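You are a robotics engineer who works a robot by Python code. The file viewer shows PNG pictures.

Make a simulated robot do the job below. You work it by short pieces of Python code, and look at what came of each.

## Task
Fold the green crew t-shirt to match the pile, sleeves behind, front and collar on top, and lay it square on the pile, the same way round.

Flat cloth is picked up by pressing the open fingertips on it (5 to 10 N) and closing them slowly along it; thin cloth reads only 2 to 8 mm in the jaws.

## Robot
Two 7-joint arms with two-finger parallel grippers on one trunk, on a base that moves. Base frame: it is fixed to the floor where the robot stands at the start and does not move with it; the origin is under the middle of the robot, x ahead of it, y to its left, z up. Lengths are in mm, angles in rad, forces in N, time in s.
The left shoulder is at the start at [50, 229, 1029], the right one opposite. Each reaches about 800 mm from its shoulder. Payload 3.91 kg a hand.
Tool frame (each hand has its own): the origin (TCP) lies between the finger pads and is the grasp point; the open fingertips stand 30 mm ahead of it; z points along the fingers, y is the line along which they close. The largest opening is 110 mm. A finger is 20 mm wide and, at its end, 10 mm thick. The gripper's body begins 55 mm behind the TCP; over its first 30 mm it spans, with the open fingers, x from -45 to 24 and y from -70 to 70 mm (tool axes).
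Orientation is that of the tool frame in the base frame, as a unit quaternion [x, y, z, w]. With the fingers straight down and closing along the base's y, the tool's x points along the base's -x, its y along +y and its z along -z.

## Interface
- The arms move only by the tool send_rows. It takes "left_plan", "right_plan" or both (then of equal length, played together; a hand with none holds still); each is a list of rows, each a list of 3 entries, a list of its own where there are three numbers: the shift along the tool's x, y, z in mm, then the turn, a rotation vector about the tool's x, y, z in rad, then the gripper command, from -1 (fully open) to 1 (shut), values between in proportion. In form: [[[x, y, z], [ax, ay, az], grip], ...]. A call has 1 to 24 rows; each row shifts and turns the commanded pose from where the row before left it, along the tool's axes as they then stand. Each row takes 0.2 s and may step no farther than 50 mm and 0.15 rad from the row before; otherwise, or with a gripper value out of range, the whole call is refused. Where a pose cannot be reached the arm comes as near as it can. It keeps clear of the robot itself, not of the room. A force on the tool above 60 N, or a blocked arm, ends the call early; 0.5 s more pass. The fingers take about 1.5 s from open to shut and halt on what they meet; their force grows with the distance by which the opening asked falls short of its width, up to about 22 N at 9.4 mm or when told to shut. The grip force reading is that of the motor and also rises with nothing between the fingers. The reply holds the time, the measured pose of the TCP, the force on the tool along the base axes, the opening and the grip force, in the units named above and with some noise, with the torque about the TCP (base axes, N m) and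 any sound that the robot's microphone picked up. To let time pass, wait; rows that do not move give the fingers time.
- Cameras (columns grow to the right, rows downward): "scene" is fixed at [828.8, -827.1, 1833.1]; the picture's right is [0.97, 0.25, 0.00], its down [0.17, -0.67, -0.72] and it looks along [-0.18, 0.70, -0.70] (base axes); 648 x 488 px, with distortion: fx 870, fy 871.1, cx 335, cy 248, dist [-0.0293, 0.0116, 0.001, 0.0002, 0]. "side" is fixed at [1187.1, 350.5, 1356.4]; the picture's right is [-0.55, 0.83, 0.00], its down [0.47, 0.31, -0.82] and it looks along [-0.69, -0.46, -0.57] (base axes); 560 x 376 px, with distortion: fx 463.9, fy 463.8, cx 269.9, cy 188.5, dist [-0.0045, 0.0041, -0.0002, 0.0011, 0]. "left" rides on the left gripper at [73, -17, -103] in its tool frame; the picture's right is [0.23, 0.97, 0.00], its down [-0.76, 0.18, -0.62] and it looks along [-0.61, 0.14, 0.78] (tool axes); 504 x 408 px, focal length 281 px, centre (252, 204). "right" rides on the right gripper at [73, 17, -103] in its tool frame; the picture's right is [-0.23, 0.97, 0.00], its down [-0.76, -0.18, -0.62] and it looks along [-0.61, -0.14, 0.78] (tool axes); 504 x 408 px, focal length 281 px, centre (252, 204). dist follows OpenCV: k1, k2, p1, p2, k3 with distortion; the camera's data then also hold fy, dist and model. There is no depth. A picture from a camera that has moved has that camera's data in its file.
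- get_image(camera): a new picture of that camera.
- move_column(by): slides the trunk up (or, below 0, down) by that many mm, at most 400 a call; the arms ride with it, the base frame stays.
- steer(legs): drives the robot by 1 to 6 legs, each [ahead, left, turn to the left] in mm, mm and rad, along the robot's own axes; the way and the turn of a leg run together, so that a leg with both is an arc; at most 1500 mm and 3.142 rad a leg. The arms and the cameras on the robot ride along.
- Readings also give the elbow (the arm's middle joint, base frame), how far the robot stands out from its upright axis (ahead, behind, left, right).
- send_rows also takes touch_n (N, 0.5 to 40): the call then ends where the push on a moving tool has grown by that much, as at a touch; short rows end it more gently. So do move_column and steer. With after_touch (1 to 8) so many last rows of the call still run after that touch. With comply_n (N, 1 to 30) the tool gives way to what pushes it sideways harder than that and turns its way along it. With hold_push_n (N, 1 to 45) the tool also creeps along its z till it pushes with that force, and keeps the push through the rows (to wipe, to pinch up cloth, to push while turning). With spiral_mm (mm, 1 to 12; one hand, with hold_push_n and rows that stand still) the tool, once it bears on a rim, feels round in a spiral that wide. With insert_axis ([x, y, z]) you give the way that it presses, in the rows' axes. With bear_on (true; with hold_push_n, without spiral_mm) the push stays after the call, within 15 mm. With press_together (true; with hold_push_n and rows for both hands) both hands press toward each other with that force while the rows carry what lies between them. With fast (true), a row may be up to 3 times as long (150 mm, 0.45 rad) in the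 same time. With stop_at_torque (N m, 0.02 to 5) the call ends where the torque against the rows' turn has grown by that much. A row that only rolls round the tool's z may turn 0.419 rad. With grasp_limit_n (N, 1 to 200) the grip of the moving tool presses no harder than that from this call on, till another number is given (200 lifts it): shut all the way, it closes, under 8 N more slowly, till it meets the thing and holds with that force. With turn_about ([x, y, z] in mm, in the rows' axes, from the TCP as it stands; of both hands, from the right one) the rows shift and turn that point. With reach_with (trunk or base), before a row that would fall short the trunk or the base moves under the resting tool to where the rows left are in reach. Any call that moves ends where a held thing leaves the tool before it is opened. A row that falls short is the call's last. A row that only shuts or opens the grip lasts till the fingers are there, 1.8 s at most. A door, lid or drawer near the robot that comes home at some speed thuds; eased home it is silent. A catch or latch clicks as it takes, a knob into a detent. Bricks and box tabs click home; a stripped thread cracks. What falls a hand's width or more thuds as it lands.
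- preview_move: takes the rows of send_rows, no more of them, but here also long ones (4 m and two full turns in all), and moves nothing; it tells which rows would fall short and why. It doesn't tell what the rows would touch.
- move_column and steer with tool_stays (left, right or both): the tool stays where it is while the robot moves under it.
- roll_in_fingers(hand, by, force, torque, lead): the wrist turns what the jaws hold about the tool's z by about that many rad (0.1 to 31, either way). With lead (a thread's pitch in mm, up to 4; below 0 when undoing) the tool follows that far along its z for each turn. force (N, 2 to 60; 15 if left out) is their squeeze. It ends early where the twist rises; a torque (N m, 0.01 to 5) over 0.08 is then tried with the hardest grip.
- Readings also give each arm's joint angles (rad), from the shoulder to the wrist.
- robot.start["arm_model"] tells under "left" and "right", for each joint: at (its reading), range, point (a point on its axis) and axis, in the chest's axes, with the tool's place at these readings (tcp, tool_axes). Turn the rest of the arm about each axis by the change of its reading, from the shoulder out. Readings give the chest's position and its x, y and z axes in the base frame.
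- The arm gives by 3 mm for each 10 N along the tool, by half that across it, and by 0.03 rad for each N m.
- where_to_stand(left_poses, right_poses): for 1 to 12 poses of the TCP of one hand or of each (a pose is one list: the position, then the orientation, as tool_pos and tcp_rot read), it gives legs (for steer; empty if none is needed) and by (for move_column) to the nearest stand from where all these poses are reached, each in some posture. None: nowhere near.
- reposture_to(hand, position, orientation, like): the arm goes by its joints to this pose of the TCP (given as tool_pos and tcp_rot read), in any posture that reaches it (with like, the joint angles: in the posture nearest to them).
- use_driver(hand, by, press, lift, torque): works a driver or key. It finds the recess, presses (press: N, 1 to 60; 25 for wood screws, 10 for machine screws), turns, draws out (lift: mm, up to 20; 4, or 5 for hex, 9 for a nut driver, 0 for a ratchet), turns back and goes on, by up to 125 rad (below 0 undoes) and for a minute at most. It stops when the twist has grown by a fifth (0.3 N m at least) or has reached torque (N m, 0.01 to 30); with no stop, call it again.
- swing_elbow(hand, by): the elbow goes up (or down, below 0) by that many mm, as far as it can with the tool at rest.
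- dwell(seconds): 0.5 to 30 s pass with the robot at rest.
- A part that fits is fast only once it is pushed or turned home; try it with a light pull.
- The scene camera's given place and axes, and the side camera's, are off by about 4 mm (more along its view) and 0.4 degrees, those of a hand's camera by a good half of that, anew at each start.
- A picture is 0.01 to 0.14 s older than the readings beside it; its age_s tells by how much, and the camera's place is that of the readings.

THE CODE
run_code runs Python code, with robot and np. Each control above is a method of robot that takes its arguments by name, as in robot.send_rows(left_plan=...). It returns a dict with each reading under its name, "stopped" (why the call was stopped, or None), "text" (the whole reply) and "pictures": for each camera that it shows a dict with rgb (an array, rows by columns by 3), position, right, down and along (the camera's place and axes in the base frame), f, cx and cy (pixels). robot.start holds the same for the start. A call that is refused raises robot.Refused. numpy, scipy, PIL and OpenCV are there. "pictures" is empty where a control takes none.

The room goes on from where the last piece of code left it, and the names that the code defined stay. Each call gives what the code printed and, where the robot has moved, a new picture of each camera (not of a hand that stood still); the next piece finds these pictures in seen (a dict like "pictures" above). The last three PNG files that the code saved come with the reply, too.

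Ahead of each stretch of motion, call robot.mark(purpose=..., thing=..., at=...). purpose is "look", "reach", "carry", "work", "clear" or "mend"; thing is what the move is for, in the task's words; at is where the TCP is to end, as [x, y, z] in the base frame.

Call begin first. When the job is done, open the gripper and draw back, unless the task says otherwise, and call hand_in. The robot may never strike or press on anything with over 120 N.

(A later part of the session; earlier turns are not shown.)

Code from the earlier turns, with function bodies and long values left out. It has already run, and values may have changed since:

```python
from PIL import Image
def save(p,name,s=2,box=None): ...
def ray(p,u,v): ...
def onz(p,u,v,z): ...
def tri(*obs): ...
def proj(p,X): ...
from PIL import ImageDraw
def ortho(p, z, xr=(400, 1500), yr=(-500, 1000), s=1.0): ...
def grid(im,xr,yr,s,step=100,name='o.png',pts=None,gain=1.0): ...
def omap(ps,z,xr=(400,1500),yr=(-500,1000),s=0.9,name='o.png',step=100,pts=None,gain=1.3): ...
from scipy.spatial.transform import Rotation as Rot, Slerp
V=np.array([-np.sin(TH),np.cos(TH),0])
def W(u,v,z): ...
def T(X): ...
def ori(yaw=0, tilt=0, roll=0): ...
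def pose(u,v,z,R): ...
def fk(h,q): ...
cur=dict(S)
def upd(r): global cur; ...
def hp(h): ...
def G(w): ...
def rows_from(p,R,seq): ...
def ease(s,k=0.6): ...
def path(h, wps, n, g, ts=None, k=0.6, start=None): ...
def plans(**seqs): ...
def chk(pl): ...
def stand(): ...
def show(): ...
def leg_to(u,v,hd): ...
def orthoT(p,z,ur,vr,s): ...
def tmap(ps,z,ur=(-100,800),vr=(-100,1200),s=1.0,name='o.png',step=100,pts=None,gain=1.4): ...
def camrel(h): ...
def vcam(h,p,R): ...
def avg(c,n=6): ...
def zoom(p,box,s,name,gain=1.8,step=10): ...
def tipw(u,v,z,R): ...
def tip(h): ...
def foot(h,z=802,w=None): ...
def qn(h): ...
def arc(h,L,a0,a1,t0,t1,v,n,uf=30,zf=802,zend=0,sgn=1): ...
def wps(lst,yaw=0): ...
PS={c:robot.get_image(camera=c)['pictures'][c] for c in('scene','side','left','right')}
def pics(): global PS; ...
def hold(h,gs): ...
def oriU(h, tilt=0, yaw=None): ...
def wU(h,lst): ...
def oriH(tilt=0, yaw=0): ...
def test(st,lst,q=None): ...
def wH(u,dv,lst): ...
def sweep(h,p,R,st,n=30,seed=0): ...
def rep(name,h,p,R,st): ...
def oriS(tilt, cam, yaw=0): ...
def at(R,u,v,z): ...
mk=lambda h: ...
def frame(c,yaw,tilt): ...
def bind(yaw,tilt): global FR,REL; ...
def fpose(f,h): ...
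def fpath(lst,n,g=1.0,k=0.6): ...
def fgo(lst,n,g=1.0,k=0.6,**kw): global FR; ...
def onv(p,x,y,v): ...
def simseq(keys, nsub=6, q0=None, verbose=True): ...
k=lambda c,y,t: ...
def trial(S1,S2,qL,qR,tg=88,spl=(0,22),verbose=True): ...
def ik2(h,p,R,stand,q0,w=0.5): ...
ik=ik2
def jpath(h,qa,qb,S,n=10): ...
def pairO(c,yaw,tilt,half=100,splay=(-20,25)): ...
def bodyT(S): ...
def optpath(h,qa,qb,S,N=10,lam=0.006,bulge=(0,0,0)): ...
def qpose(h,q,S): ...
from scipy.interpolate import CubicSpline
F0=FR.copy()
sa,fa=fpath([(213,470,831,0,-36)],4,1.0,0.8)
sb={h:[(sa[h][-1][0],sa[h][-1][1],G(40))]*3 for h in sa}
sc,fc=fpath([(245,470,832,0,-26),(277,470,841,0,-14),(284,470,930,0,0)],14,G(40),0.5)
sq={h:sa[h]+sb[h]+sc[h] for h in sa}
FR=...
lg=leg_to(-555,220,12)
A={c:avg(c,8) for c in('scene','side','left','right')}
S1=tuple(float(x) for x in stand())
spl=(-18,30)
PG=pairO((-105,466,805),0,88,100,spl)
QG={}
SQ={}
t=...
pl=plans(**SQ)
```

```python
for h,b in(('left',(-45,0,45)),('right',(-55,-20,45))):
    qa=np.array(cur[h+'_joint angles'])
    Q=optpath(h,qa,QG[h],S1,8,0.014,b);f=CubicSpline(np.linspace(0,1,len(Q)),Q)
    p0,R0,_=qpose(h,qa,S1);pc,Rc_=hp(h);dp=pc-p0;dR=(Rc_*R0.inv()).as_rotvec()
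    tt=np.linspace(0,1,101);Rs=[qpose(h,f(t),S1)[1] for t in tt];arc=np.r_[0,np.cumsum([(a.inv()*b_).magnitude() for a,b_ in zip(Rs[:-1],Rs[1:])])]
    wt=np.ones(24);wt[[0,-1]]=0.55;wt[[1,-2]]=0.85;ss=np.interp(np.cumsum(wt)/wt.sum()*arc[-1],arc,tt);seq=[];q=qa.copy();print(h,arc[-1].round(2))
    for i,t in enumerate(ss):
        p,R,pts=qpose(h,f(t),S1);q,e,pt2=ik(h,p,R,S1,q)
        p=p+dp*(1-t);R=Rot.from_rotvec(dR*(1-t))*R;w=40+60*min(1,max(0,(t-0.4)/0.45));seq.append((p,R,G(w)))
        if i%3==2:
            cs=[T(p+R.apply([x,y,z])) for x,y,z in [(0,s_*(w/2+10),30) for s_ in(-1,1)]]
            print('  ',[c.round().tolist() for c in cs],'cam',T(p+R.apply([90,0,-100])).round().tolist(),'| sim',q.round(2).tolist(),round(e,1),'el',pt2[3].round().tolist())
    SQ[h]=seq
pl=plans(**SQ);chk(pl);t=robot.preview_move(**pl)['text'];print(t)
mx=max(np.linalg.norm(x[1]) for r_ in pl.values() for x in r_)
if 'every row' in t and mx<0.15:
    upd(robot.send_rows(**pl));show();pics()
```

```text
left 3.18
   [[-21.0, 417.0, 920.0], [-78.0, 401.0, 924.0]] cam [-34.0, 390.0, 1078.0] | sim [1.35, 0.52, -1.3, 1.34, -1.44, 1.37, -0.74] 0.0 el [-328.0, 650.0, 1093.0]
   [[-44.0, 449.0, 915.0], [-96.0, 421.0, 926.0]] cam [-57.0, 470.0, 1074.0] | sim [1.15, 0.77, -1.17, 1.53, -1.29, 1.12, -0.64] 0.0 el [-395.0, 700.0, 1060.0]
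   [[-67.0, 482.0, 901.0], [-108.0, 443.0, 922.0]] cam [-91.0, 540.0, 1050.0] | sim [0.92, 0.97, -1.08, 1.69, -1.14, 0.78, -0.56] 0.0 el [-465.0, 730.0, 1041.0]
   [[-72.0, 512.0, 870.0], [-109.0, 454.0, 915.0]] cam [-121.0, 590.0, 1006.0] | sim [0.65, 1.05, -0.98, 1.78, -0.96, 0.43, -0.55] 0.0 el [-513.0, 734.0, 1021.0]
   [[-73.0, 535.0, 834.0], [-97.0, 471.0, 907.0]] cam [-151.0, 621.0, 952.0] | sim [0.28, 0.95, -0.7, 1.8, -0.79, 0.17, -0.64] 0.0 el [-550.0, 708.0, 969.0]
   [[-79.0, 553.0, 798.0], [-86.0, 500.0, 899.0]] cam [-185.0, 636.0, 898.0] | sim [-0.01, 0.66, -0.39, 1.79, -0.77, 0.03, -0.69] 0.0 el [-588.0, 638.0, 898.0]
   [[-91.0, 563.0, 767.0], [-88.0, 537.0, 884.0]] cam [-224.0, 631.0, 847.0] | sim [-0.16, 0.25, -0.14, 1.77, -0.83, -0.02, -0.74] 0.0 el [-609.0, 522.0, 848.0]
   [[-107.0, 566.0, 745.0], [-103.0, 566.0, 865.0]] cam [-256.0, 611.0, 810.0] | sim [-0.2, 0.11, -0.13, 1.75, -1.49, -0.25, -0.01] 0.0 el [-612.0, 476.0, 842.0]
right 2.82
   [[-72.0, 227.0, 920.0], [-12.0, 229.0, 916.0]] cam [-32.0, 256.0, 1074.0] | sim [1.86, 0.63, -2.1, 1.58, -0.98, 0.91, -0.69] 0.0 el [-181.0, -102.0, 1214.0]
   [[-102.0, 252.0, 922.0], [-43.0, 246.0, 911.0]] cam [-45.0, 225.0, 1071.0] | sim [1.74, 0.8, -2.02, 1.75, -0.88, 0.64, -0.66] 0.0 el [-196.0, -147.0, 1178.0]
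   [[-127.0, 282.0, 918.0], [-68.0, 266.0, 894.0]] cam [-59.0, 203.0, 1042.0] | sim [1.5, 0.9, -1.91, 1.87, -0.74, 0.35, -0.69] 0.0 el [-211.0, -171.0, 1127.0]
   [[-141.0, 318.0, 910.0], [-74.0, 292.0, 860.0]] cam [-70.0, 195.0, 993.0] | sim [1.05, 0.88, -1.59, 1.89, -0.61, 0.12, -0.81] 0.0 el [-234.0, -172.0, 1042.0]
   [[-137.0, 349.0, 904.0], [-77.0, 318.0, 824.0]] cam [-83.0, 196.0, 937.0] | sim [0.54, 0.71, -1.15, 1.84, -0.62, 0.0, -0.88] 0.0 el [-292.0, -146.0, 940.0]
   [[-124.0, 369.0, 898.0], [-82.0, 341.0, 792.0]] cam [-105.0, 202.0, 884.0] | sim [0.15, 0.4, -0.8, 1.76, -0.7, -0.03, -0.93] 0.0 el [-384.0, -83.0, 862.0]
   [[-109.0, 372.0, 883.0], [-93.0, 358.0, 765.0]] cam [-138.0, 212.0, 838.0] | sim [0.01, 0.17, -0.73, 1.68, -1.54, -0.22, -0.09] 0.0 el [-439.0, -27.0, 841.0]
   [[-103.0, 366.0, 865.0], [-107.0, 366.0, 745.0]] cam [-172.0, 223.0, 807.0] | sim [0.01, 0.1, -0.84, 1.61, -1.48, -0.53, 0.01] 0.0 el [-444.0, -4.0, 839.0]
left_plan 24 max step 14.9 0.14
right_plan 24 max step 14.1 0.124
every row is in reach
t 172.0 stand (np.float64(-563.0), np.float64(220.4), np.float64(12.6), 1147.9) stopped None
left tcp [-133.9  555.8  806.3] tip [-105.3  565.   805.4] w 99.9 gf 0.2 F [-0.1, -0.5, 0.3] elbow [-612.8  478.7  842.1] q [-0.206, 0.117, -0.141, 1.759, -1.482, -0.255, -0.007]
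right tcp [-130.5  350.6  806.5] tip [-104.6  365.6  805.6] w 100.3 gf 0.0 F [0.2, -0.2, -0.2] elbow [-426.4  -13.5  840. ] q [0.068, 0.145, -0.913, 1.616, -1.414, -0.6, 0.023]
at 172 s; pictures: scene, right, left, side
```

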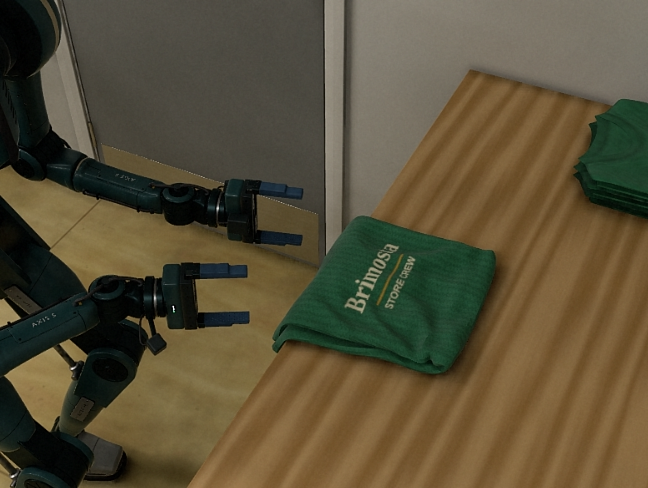

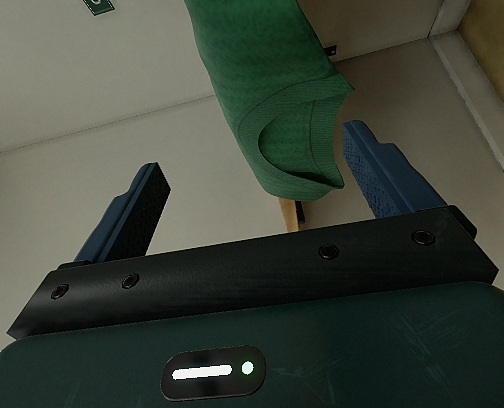

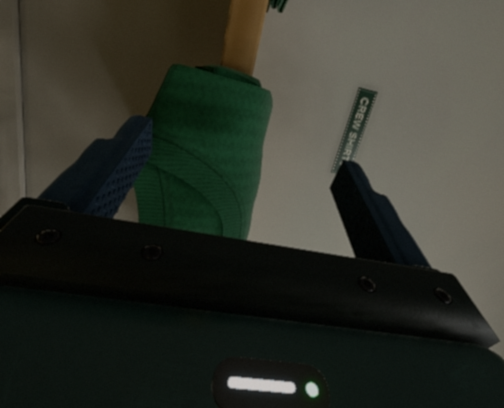

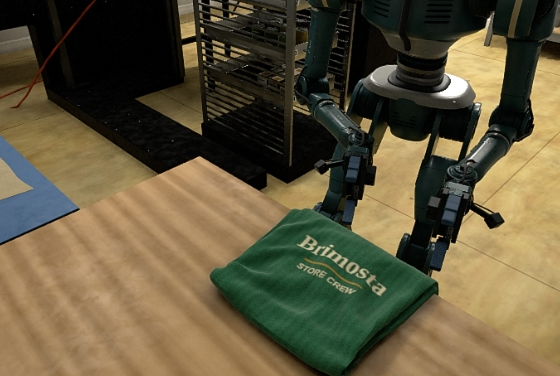

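```python
A={c:avg(c,8) for c in('scene','side','left','right')}
def vplane(p,u0,vr,zr,s,name,gain=2.0):
    vs=np.arange(vr[1],vr[0],-1/s);zs=np.arange(zr[1],zr[0],-1/s);VV,ZZ=np.meshgrid(vs,zs)
    X=W(u0,0,0)[None]+VV.reshape(-1,1)*V[None]+ZZ.reshape(-1,1)*np.array([0,0,1.])[None]
    x=proj(p,X);import cv2
    im=cv2.remap(p['rgb'],x[:,0].reshape(VV.shape).astype(np.float32),x[:,1].reshape(VV.shape).astype(np.float32),cv2.INTER_CUBIC)
    im=Image.fromarray(np.clip(im*gain,0,255).astype(np.uint8));d=ImageDraw.Draw(im,'RGBA')
    for v in range(int(vr[0]//20+1)*20,int(vr[1]),20): c=(vr[1]-v)*s;d.line([(c,0),(c,im.height)],fill=(255,255,255,45));d.text((c+1,0),str(v),fill=(255,255,0))
    for z in range(int(zr[0]//20+1)*20,int(zr[1]),20): c=(zr[1]-z)*s;d.line([(0,c),(im.width,c)],fill=(255,255,255,45));d.text((0,c+1),str(z),fill=(255,255,0))
    im.save(name)
vplane(A['right'],-30,(280,680),(690,870),3,'a.png');vplane(A['left'],-30,(380,720),(690,870),3,'b.png',2.6)
zoom(A['right'],(170,0,400,250),4,'c.png',gain=2.0,step=20)
```

```text
at 172 s; pictures: a.png, b.png, c.png
```

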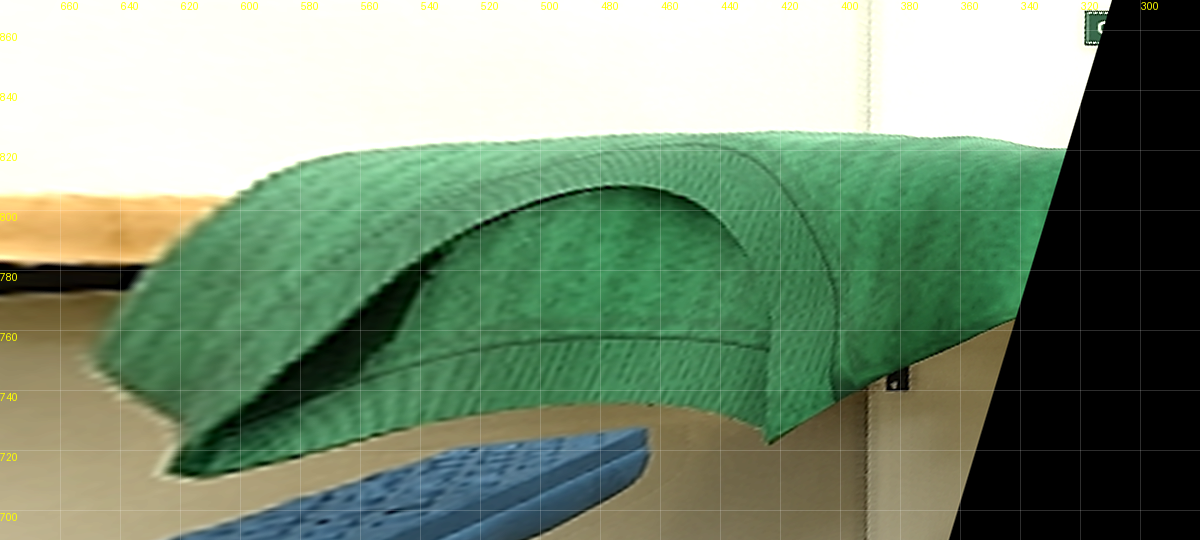

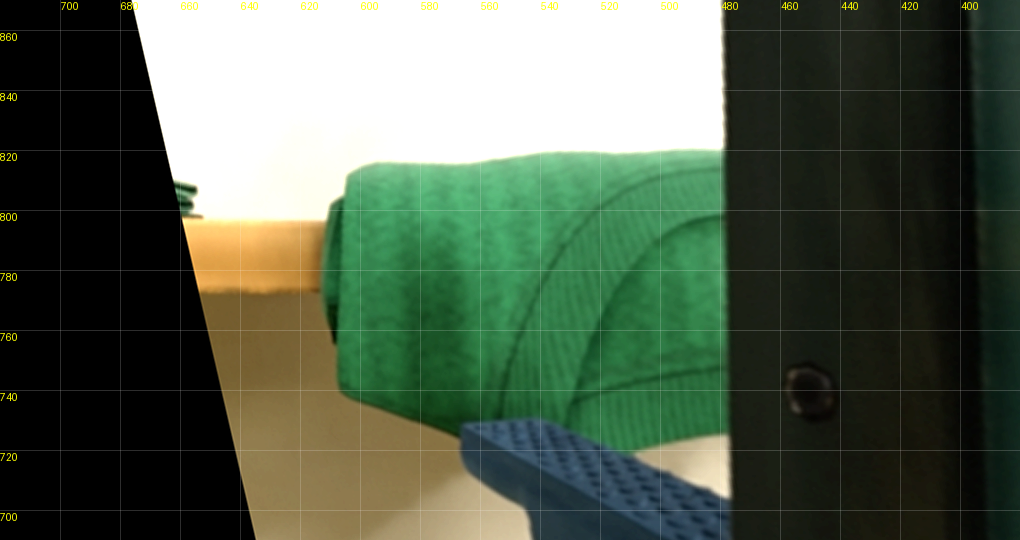

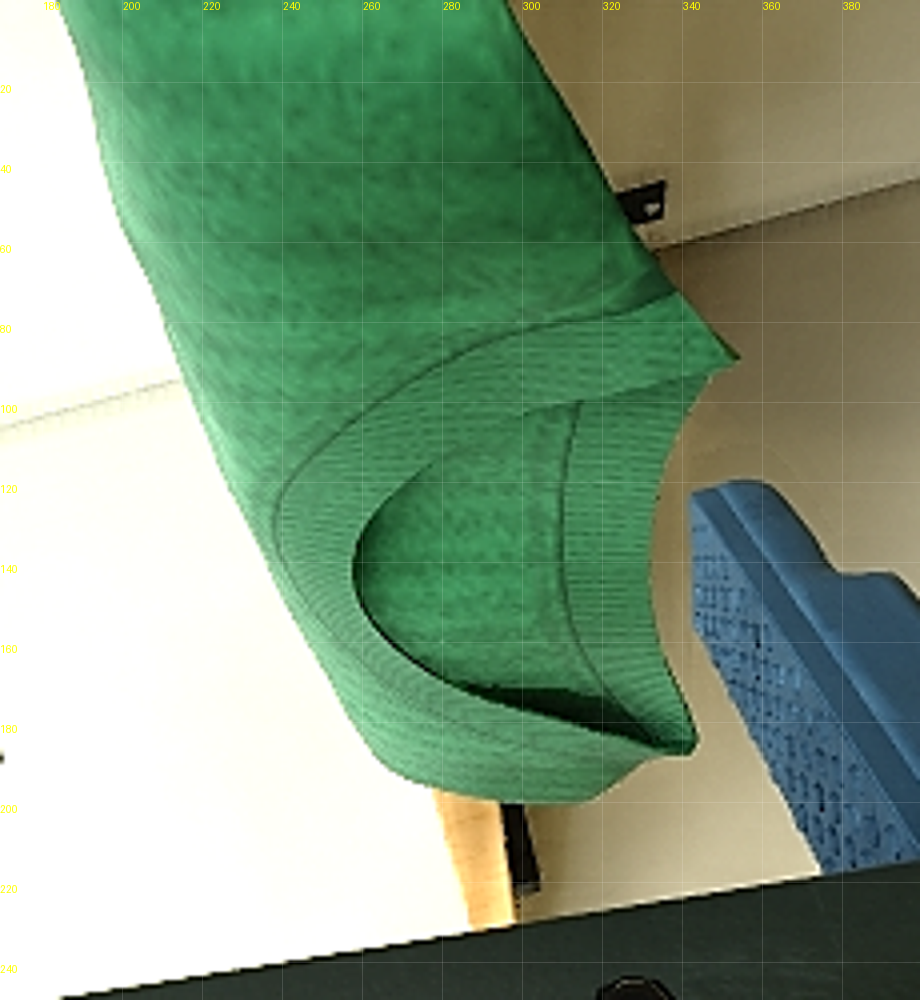

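```python
def handcam(h,q,S):
    p,R,_=qpose(h,np.array(q),S);pc,Rc=hp(h);c=A[h]
    loc=lambda k:Rc.inv().apply(np.array(c[k]))
    d=dict(c);d['position']=p+R.apply(Rc.inv().apply(np.array(c['position'])-pc))
    for k in('right','down','along'): d[k]=R.apply(loc(k))
    return d
Lold=handcam('left',[1.484,0.335,-1.422,1.196,-1.553,1.538,-0.826],(-562.5,220.8,12.6,1148.4))
for nm,obs in (('R collar',[(A['right'],354,88),(Lold,257,97)]),('L collar',[(A['right'],343,186),(Lold,222,208)]),('L shoulder',[(A['right'],316,199),(A['left'],171,67)])):
    X,e=tri(*obs);print(nm,T(X),e)
zoom(A['left'],(100,0,320,250),4,'a.png',gain=2.8,step=20)
zoom(A['scene'],(255,290,345,380),10,'b.png',gain=2.0,step=10)
for nm,(x,y) in dict(hem=(275,352),sh=(273,337)).items():
    print(nm,[onv(A['scene'],x,y,v) for v in(300,310,320,330)])
# table edge seen by the hand cameras
for c,pts in (('left',[(229,10),(222,64),(267,10),(253,72)]),('right',[(279,199),(287,229),(294,199),(298,229)])):
    for px in pts:
        o,d=ray(A[c],*px);a=T(o);b=T(o+1000*d);t=(0-a[0])/(b[0]-a[0]);print(c,px,(a+(b-a)*t).round(1))
```

```text
R collar [-49.  394.5 731.5] [3.1, 3.1]
L collar [-53.2 551.8 724.1] [3.0, 3.0]
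L shoulder [-46.7 603.8 748.5] [5.5, 5.5]
hem [array([-23.8, 300. , 771.9]), array([-30. , 310. , 757.5]), array([-36.1, 320. , 743.1]), array([-42.3, 330. , 728.8])]
sh [array([-25.3, 300. , 807.3]), array([-31.5, 310. , 793.4]), array([-37.7, 320. , 779.5]), array([-43.8, 330. , 765.6])]
left (229, 10) [  0.  654.9 770.2]
left (222, 64) [  0.  617.  771.6]
left (267, 10) [  0.  661.4 798.7]
left (253, 72) [ -0.  616.7 797.6]
right (279, 199) [  0.  686.  805.9]
right (287, 229) [  0.  878.9 808.2]
right (294, 199) [  0.  701.  780.7]
right (298, 229) [  0.  898.2 782.9]
at 172 s; pictures: a.png, b.png
```

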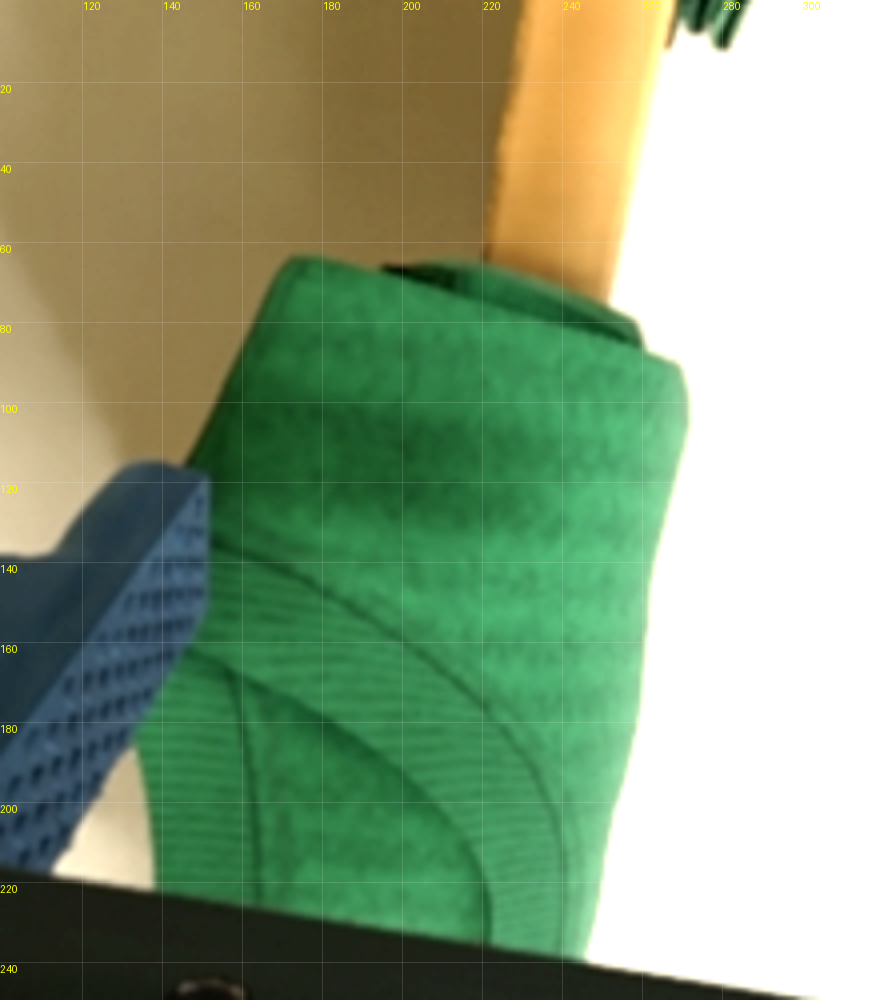

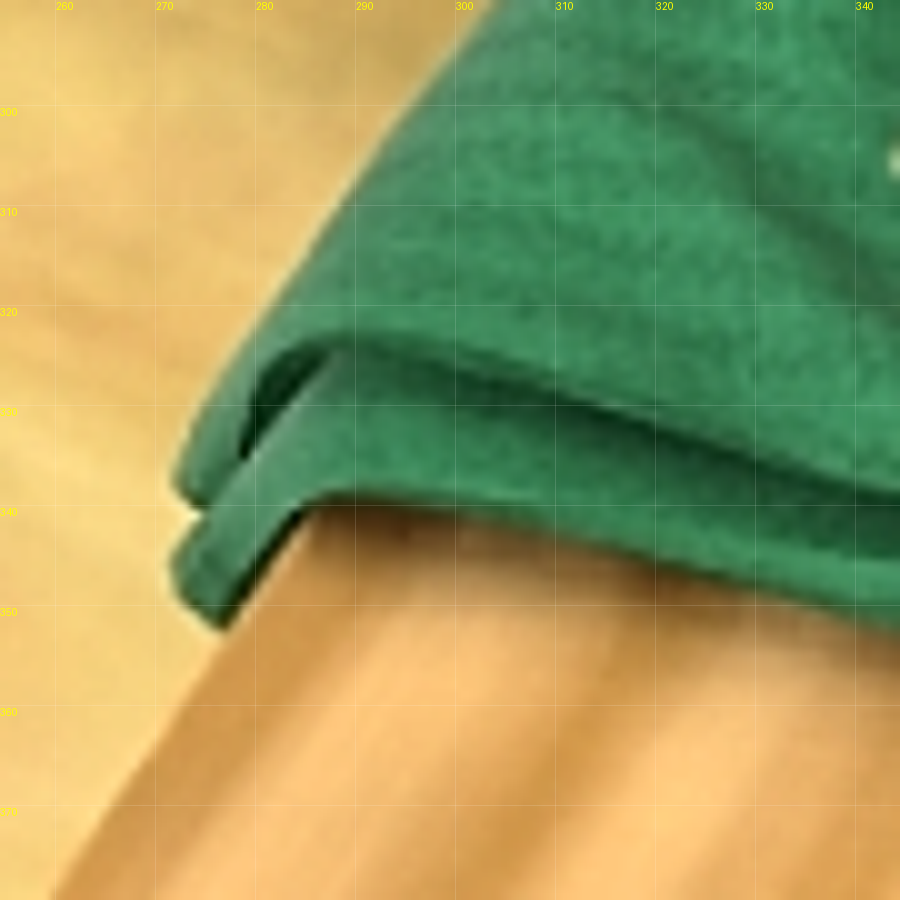

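```python
def overlay(cam,p,box,s,name,gain=1.8,hands=('left','right')):
    im=Image.fromarray(np.clip(p['rgb'].astype(float)*gain,0,255).astype(np.uint8)).crop(box);im=im.resize((im.width*s,im.height*s),Image.BICUBIC);d=ImageDraw.Draw(im,'RGBA')
    px=lambda X:[((a-box[0]+.5)*s,(b-box[1]+.5)*s) for a,b,_ in proj(p,X)]
    for h in hands:
        P,R=hp(h);w=cur[h+'_width']
        for sy in(-1,1):
            X=[P+R.apply([x,sy*y,30]) for x,y in((-10,w/2),(10,w/2),(10,w/2+10),(-10,w/2+10),(-10,w/2))]
            d.line(px(X),fill=(255,0,0,255),width=1)
    d.line(px([W(0,v,800) for v in range(100,800,20)]),fill=(255,255,0,160),width=1)
    im.save(name)
overlay('scene',A['scene'],(220,170,380,370),6,'a.png')
overlay('side',A['side'],(320,150,480,310),7,'b.png')
Rold=handcam('right',[1.943,0.492,-2.162,1.459,-1.066,1.094,-0.721],(-562.5,220.8,12.6,1148.4))
print([T(onz(Rold,*x,800)) for x in((252,0),(268,234))])
```

```text
[array([ -8.3, 290.9, 800. ]), array([-12.6,  65.8, 800. ])]
at 172 s; pictures: a.png, b.png
```

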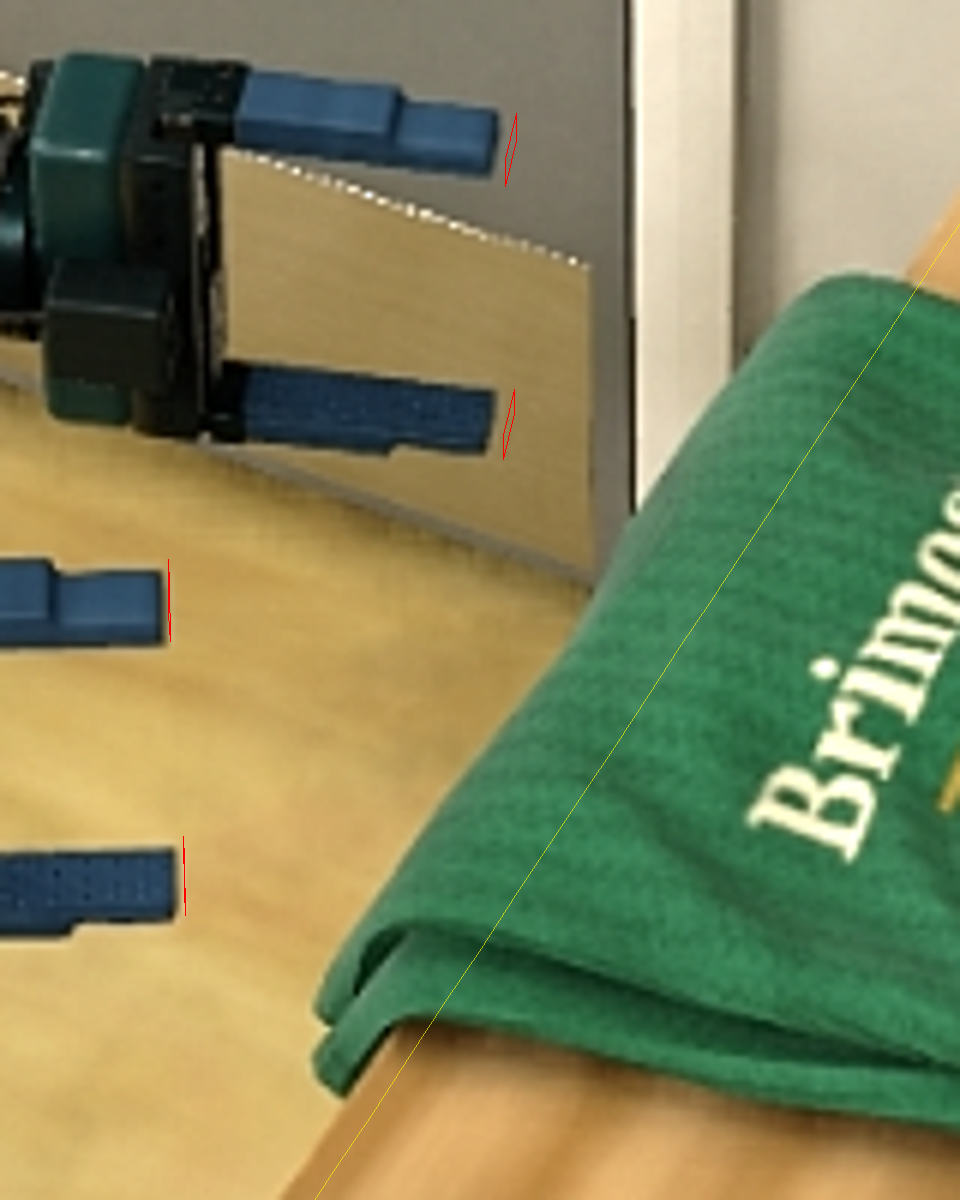

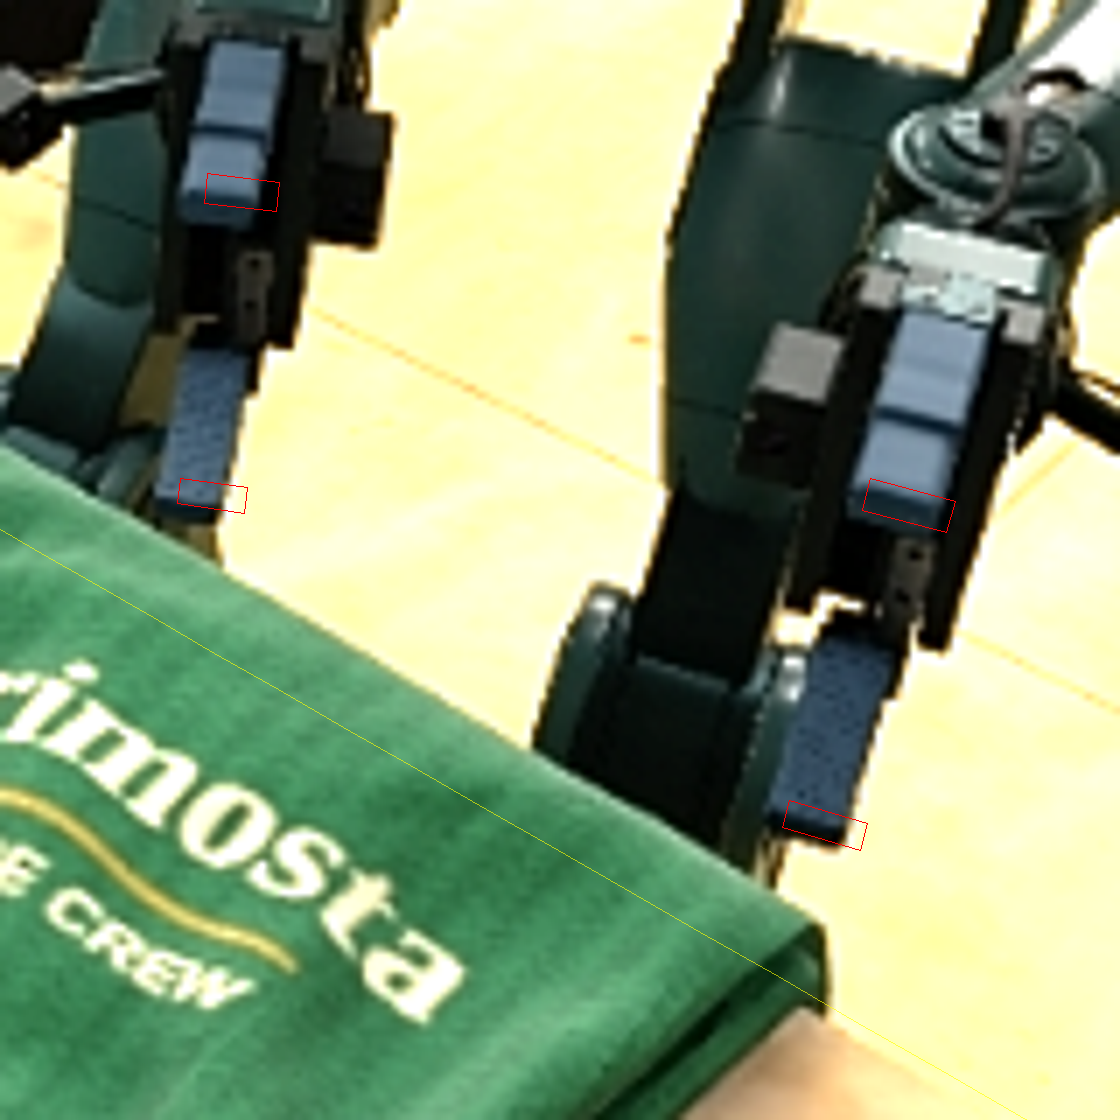

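```python
import cv2
def samp(p,X):
    x=proj(p,X);return cv2.remap(p['rgb'].astype(np.float32),x[:,0].astype(np.float32)[None],x[:,1].astype(np.float32)[None],cv2.INTER_LINEAR)[0]
us=np.arange(-30,30,0.5);E={}
for c in('scene','side'):
    out=[]
    for v in(60,120,180,240,280,640,660,700):
        pr=np.mean([samp(A[c],[W(u,v+dv,800) for u in us]) for dv in range(-10,11,2)],0)
        g=np.linalg.norm(np.gradient(pr,axis=0),axis=1);i=np.argmax(g);w_=g[max(0,i-4):i+5];out.append((v,round(float((us[max(0,i-4):i+5]*w_).sum()/w_.sum()),1)))
    print(c,out)
f1=lambda x,y:(220+x/6-.5,170+y/6-.5);f2=lambda x,y:(320+x/7-.5,150+y/7-.5)
# lower finger, inner tip edge: its two corners
for h,s_,d_ in(('right',[(178,848),(176,906)],[(221,490),(160,483)]),('left',[(497,391),(487,441)],[(848,812),(774,795)])):
    P_,R_=hp(h);w=cur[h+'_width'];c=[T(P_+R_.apply([0,sy*w/2,30])) for sy in(-1,1)];c=min(c,key=lambda x:x[2])
    X=[tri((A['scene'],*f1(*a)),(A['side'],*f2(*b))) for a,b in zip(s_,d_)];print(h,'told',c,'seen',T((X[0][0]+X[1][0])/2),[x[1] for x in X])
    m1=np.mean([f1(*a) for a in s_],0);m2=np.mean([f2(*a) for a in d_],0);print('   on told z: scene',T(onz(A['scene'],*m1,c[2])),'side',T(onz(A['side'],*m2,c[2])))
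```

```text
scene [(60, -9.5), (120, -8.9), (180, -8.3), (240, -8.0), (280, -8.5), (640, -5.2), (660, -4.7), (700, -5.0)]
side [(60, -0.5), (120, 0.3), (180, 0.5), (240, 1.5), (280, 1.6), (640, 4.2), (660, 4.4), (700, 5.1)]
right told [-106.4  365.7  755.4] seen [-104.6  360.3  753.8] [[2.1, 2.1], [1.7, 1.7]]
   on told z: scene [-105.8  360.5  755.4] side [-100.2  361.7  755.4]
left told [-107.   565.1  755.4] seen [-109.4  560.2  755. ] [[1.8, 1.8], [1.5, 1.5]]
   on told z: scene [-110.9  561.4  755.4] side [-106.7  560.2  755.4]
at 172 s; pictures: none, as the robot has not moved
```

```python
def hpose(h,u,v,z,a,w,spl=(-20,30)):
    # (u,v,z): inner tip edge of the lower finger; a: fingers tipped up (deg); w: opening
    R=pairO((0,0,0),0,90+a,100,spl)[h][1];n=np.array([-np.sin(np.radians(a)),0,np.cos(np.radians(a))]);c=np.array([u,v,z])+n*w/2
    return tipw(*c,R)
def simh(h,lst,S,q0=None,ns=5):
    q=np.array(cur[h+'_joint angles']) if q0 is None else q0;K=np.array(lst,float)
    for a,b in zip(K[:-1],K[1:]):
        we=0
        for t in np.arange(1,ns+1)/ns:
            q,e,pts=ik(h,*hpose(h,*(a+(b-a)*t)),S,q);we=max(we,e)
        print('  ',h,b.tolist(),round(we,1),q.round(2).tolist(),'el',pts[3].round().tolist())
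    return q
for dz in(0,-50,-110):
    S=(-563,220.4,12.6,1148+dz);print('chest',S[3])
    simh('left',[(-107,565,755+dz,-2,100),(-80,556,698,22,100),(-50,563,712,30,100),(8,582,756,33,100),(-11,582,766,33,100),(-24,582,782,28,100),(-24,582,796,12,100),(-22,582,803,5,10),(40,582,900,-15,10)],S)
    simh('right',[(-106,366,755+dz,-2,100),(-80,330,730,12,100),(2,368,752,15,100),(-15,368,772,15,100),(-30,366,790,10,100),(-16,368,803,5,10),(46,368,900,-15,10)],S)
overlay('right',A['right'],(100,80,420,260),3,'a.png',hands=('right',));overlay('left',A['left'],(80,60,400,240),3,'b.png',2.4,hands=('left',))
```

```text
chest 1148
   left [-80.0, 556.0, 698.0, 22.0, 100.0] 0.0 [0.12, 0.24, -0.64, 1.0, -2.19, -1.1, 1.15] el [-525.0, 528.0, 848.0]
   left [-50.0, 563.0, 712.0, 30.0, 100.0] 0.0 [0.29, 0.16, -0.67, 0.71, -2.25, -1.28, 1.33] el [-472.0, 513.0, 857.0]
   left [8.0, 582.0, 756.0, 33.0, 100.0] 0.0 [0.45, 0.13, -0.66, 0.59, -2.25, -1.25, 1.39] el [-424.0, 514.0, 877.0]
   left [-11.0, 582.0, 766.0, 33.0, 100.0] 0.0 [0.35, 0.2, -0.64, 0.81, -2.22, -1.19, 1.3] el [-458.0, 530.0, 866.0]
   left [-24.0, 582.0, 782.0, 28.0, 100.0] 0.0 [0.23, 0.28, -0.58, 1.12, -2.15, -1.0, 1.12] el [-498.0, 546.0, 858.0]
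   left [-24.0, 582.0, 796.0, 12.0, 100.0] 0.0 [0.1, 0.25, -0.37, 1.47, -1.86, -0.55, 0.61] el [-532.0, 534.0, 849.0]
   left [-22.0, 582.0, 803.0, 5.0, 10.0] 0.0 [0.12, 0.2, -0.33, 1.39, -1.79, -0.46, 0.49] el [-523.0, 522.0, 847.0]
   left [40.0, 582.0, 900.0, -15.0, 10.0] 0.0 [0.48, 0.38, -0.54, 1.61, -0.39, -0.84, -0.71] el [-441.0, 589.0, 896.0]
   right [-80.0, 330.0, 730.0, 12.0, 100.0] 0.0 [0.2, 0.26, -1.08, 1.37, -1.86, -0.82, 0.54] el [-384.0, -38.0, 851.0]
   right [2.0, 368.0, 752.0, 15.0, 100.0] 0.0 [0.41, 0.13, -1.08, 1.1, -1.88, -0.79, 0.66] el [-330.0, 16.0, 868.0]
   right [-15.0, 368.0, 772.0, 15.0, 100.0] 0.0 [0.36, 0.16, -1.04, 1.25, -1.83, -0.75, 0.53] el [-343.0, 3.0, 862.0]
   right [-30.0, 366.0, 790.0, 10.0, 100.0] 0.0 [0.27, 0.17, -0.95, 1.44, -1.65, -0.63, 0.3] el [-364.0, -7.0, 854.0]
   right [-16.0, 368.0, 803.0, 5.0, 10.0] 0.0 [0.31, 0.14, -0.94, 1.32, -1.62, -0.59, 0.37] el [-354.0, 5.0, 858.0]
   right [46.0, 368.0, 900.0, -15.0, 10.0] 0.0 [0.65, 0.26, -0.98, 1.59, -0.33, -0.76, -0.41] el [-261.0, -13.0, 914.0]
chest 1098
   left [-80.0, 556.0, 698.0, 22.0, 100.0] 0.0 [0.04, 0.3, -0.56, 1.29, -2.13, -0.96, 1.0] el [-554.0, 540.0, 799.0]
   left [-50.0, 563.0, 712.0, 30.0, 100.0] 0.0 [0.18, 0.25, -0.61, 1.08, -2.2, -1.11, 1.16] el [-510.0, 534.0, 803.0]
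   left [8.0, 582.0, 756.0, 33.0, 100.0] 0.0 [0.34, 0.23, -0.6, 0.98, -2.2, -1.07, 1.2] el [-461.0, 538.0, 817.0]
   left [-11.0, 582.0, 766.0, 33.0, 100.0] 0.0 [0.27, 0.27, -0.57, 1.12, -2.18, -1.03, 1.15] el [-486.0, 546.0, 811.0]
   left [-24.0, 582.0, 782.0, 28.0, 100.0] 0.0 [0.17, 0.31, -0.5, 1.35, -2.09, -0.86, 0.97] el [-517.0, 553.0, 807.0]
   left [-24.0, 582.0, 796.0, 12.0, 100.0] 0.0 [0.06, 0.18, -0.24, 1.64, -1.67, -0.4, 0.31] el [-537.0, 513.0, 794.0]
   left [-22.0, 582.0, 803.0, 5.0, 10.0] 0.0 [0.08, 0.13, -0.2, 1.58, -1.52, -0.33, 0.09] el [-529.0, 498.0, 792.0]
   left [40.0, 582.0, 900.0, -15.0, 10.0] 0.0 [0.54, 0.38, -0.51, 1.7, -0.28, -0.95, -0.83] el [-427.0, 594.0, 856.0]
   right [-80.0, 330.0, 730.0, 12.0, 100.0] 0.0 [0.15, 0.28, -0.99, 1.58, -1.75, -0.72, 0.34] el [-395.0, -49.0, 801.0]
   right [2.0, 368.0, 752.0, 15.0, 100.0] 0.0 [0.37, 0.16, -0.98, 1.33, -1.77, -0.67, 0.44] el [-338.0, 1.0, 814.0]
   right [-15.0, 368.0, 772.0, 15.0, 100.0] 0.0 [0.31, 0.17, -0.95, 1.45, -1.7, -0.63, 0.3] el [-352.0, -5.0, 809.0]
   right [-30.0, 366.0, 790.0, 10.0, 100.0] 0.0 [0.24, 0.16, -0.87, 1.61, -1.44, -0.55, 0.01] el [-372.0, -7.0, 802.0]
   right [-16.0, 368.0, 803.0, 5.0, 10.0] 0.0 [0.28, 0.14, -0.85, 1.51, -1.39, -0.52, 0.05] el [-363.0, 2.0, 804.0]
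   right [46.0, 368.0, 900.0, -15.0, 10.0] 0.0 [0.69, 0.25, -0.91, 1.68, -0.2, -0.86, -0.55] el [-252.0, -7.0, 872.0]
chest 1038
   left [-80.0, 556.0, 698.0, 22.0, 100.0] 0.0 [-0.03, 0.31, -0.47, 1.56, -2.04, -0.8, 0.82] el [-576.0, 542.0, 740.0]
   left [-50.0, 563.0, 712.0, 30.0, 100.0] 0.0 [0.1, 0.3, -0.53, 1.38, -2.14, -0.95, 1.0] el [-535.0, 545.0, 742.0]
   left [8.0, 582.0, 756.0, 33.0, 100.0] 0.0 [0.28, 0.27, -0.51, 1.27, -2.12, -0.89, 1.03] el [-482.0, 548.0, 753.0]
   left [-11.0, 582.0, 766.0, 33.0, 100.0] 0.0 [0.21, 0.3, -0.49, 1.39, -2.1, -0.86, 0.98] el [-504.0, 553.0, 749.0]
   left [-24.0, 582.0, 782.0, 28.0, 100.0] 0.0 [0.13, 0.3, -0.4, 1.58, -1.99, -0.69, 0.79] el [-527.0, 549.0, 744.0]
   left [-24.0, 582.0, 796.0, 12.0, 100.0] 0.0 [0.11, 0.24, -0.27, 1.82, -1.19, -0.46, -0.15] el [-530.0, 534.0, 740.0]
   left [-22.0, 582.0, 803.0, 5.0, 10.0] 0.0 [0.14, 0.28, -0.32, 1.75, -1.03, -0.51, -0.27] el [-523.0, 545.0, 744.0]
   left [40.0, 582.0, 900.0, -15.0, 10.0] 0.0 [0.64, 0.4, -0.51, 1.77, -0.17, -1.09, -0.91] el [-405.0, 604.0, 817.0]
   right [-80.0, 330.0, 730.0, 12.0, 100.0] 0.0 [0.1, 0.28, -0.89, 1.8, -1.54, -0.61, 0.04] el [-408.0, -50.0, 738.0]
   right [2.0, 368.0, 752.0, 15.0, 100.0] 0.0 [0.33, 0.16, -0.86, 1.54, -1.55, -0.54, 0.12] el [-347.0, -1.0, 750.0]
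   right [-15.0, 368.0, 772.0, 15.0, 100.0] 0.0 [0.29, 0.16, -0.85, 1.64, -1.45, -0.54, -0.04] el [-359.0, -3.0, 746.0]
   right [-30.0, 366.0, 790.0, 10.0, 100.0] 0.0 [0.29, 0.17, -0.85, 1.78, -1.11, -0.59, -0.34] el [-359.0, -7.0, 746.0]
   right [-16.0, 368.0, 803.0, 5.0, 10.0] 0.0 [0.31, 0.16, -0.83, 1.69, -1.05, -0.57, -0.31] el [-352.0, -2.0, 749.0]
   right [46.0, 368.0, 900.0, -15.0, 10.0] 0.0 [0.75, 0.2, -0.82, 1.76, -0.09, -0.99, -0.71] el [-241.0, 8.0, 822.0]
at 172 s; pictures: a.png, b.png
```

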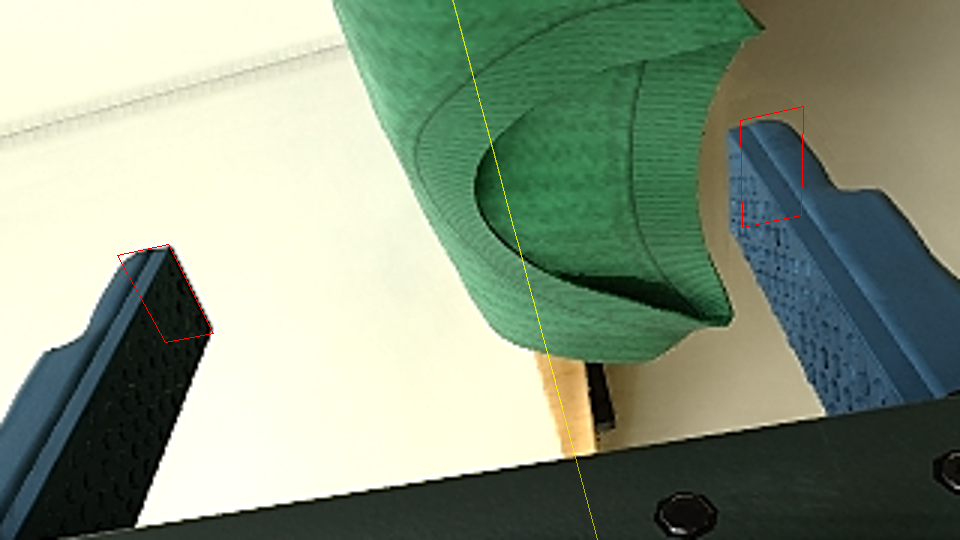

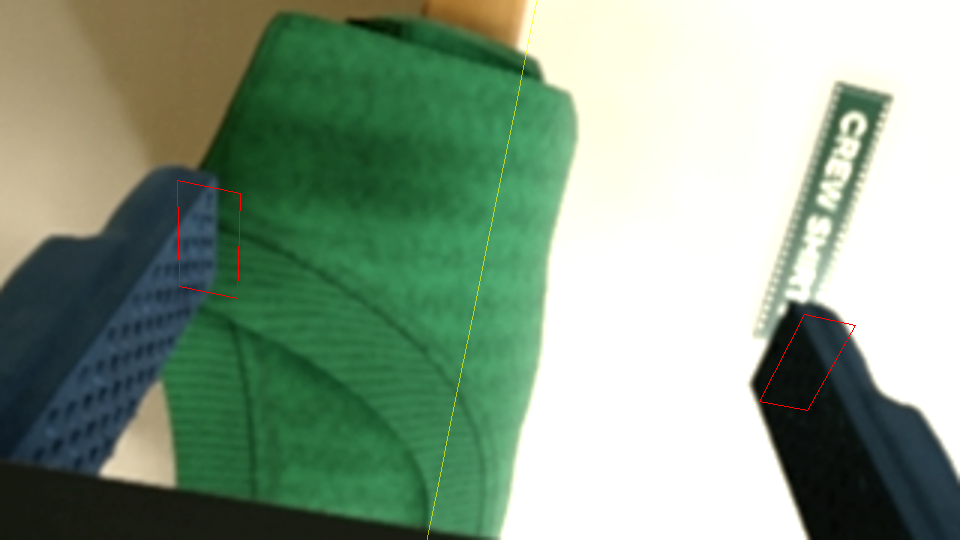

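```python
def hseq(h,lst,n,k=0.6,gs=None):
    # lst rows: (u,v,z,a,w); starts from the present pose
    wps=[hpose(h,*x) for x in lst];return path(h,wps,n,G(lst[-1][4]) if gs is None else gs,k=k)
def Pnow(h):
    p,R=hp(h);w=cur[h+'_width'];return min([T(p+R.apply([0,sy*w/2,30])) for sy in(-1,1)],key=lambda x:x[2])
robot.mark(purpose='reach',thing='green crew t-shirt: fingers under its overhanging collar end',at=[float(x) for x in W(-40,472,795)])
SQ={'left':hseq('left',[(-80,572,703,22,100),(-48,575,714,30,100),(6,582,755,33,100)],14),'right':hseq('right',[(-75,358,737,10,100),(-45,358,739,13,100),(2,368,753,15,100)],14)}
for h in SQ: print([min([T(p+R.apply([0,sy*50,30])) for sy in(-1,1)],key=lambda x:x[2]).round().tolist() for p,R,g in SQ[h]])
pl=plans(**SQ);chk(pl);t=robot.preview_move(**pl)['text'];print(t)
if 'every row' in t:
    upd(robot.send_rows(**pl));show();print(Pnow('left'),Pnow('right'))
    A={c:avg(c,6) for c in('scene','side','left','right')}
    overlay('scene',A['scene'],(230,170,410,380),5,'a.png');overlay('right',A['right'],(140,0,504,260),3,'b.png',2.0,hands=('right',));overlay('left',A['left'],(20,0,384,260),3,'c.png',2.6,hands=('left',))
```

```text
[[-106.0, 566.0, 748.0], [-104.0, 567.0, 738.0], [-101.0, 568.0, 727.0], [-97.0, 569.0, 716.0], [-92.0, 570.0, 708.0], [-87.0, 571.0, 703.0], [-81.0, 572.0, 702.0], [-70.0, 573.0, 706.0], [-52.0, 574.0, 712.0], [-38.0, 576.0, 718.0], [-24.0, 578.0, 728.0], [-12.0, 580.0, 738.0], [-2.0, 581.0, 748.0], [6.0, 582.0, 755.0]]
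[[-105.0, 365.0, 753.0], [-103.0, 363.0, 749.0], [-99.0, 362.0, 744.0], [-93.0, 361.0, 740.0], [-85.0, 359.0, 737.0], [-77.0, 358.0, 737.0], [-67.0, 357.0, 738.0], [-53.0, 357.0, 738.0], [-41.0, 359.0, 739.0], [-29.0, 361.0, 741.0], [-19.0, 363.0, 744.0], [-10.0, 365.0, 748.0], [-3.0, 367.0, 751.0], [2.0, 368.0, 753.0]]
left_plan 14 max step 16.0 0.077
right_plan 14 max step 12.5 0.046
every row is in reach
t 175.8 stand (np.float64(-563.0), np.float64(220.4), np.float64(12.6), 1148.1) stopped None
left tcp [-44.6 572.3 781.8] tip [-20.9 582.7 797. ] w 99.9 gf 0.1 F [-0.1, -0.6, 0.4] elbow [-427.2  514.5  874.9] q [0.436, 0.129, -0.63, 0.604, -2.271, -1.241, 1.386]
right tcp [-36.2 353.2 795.5] tip [-11.1 368.2 802.2] w 100.3 gf 0.1 F [0.0, -0.1, -0.2] elbow [-331.4   16.3  868.1] q [0.412, 0.124, -1.073, 1.103, -1.89, -0.778, 0.66]
[  6.2 582.6 755. ] [  2.  368.1 753.8]
at 176 s; pictures: scene, right, left, side, a.png, b.png, c.png
```

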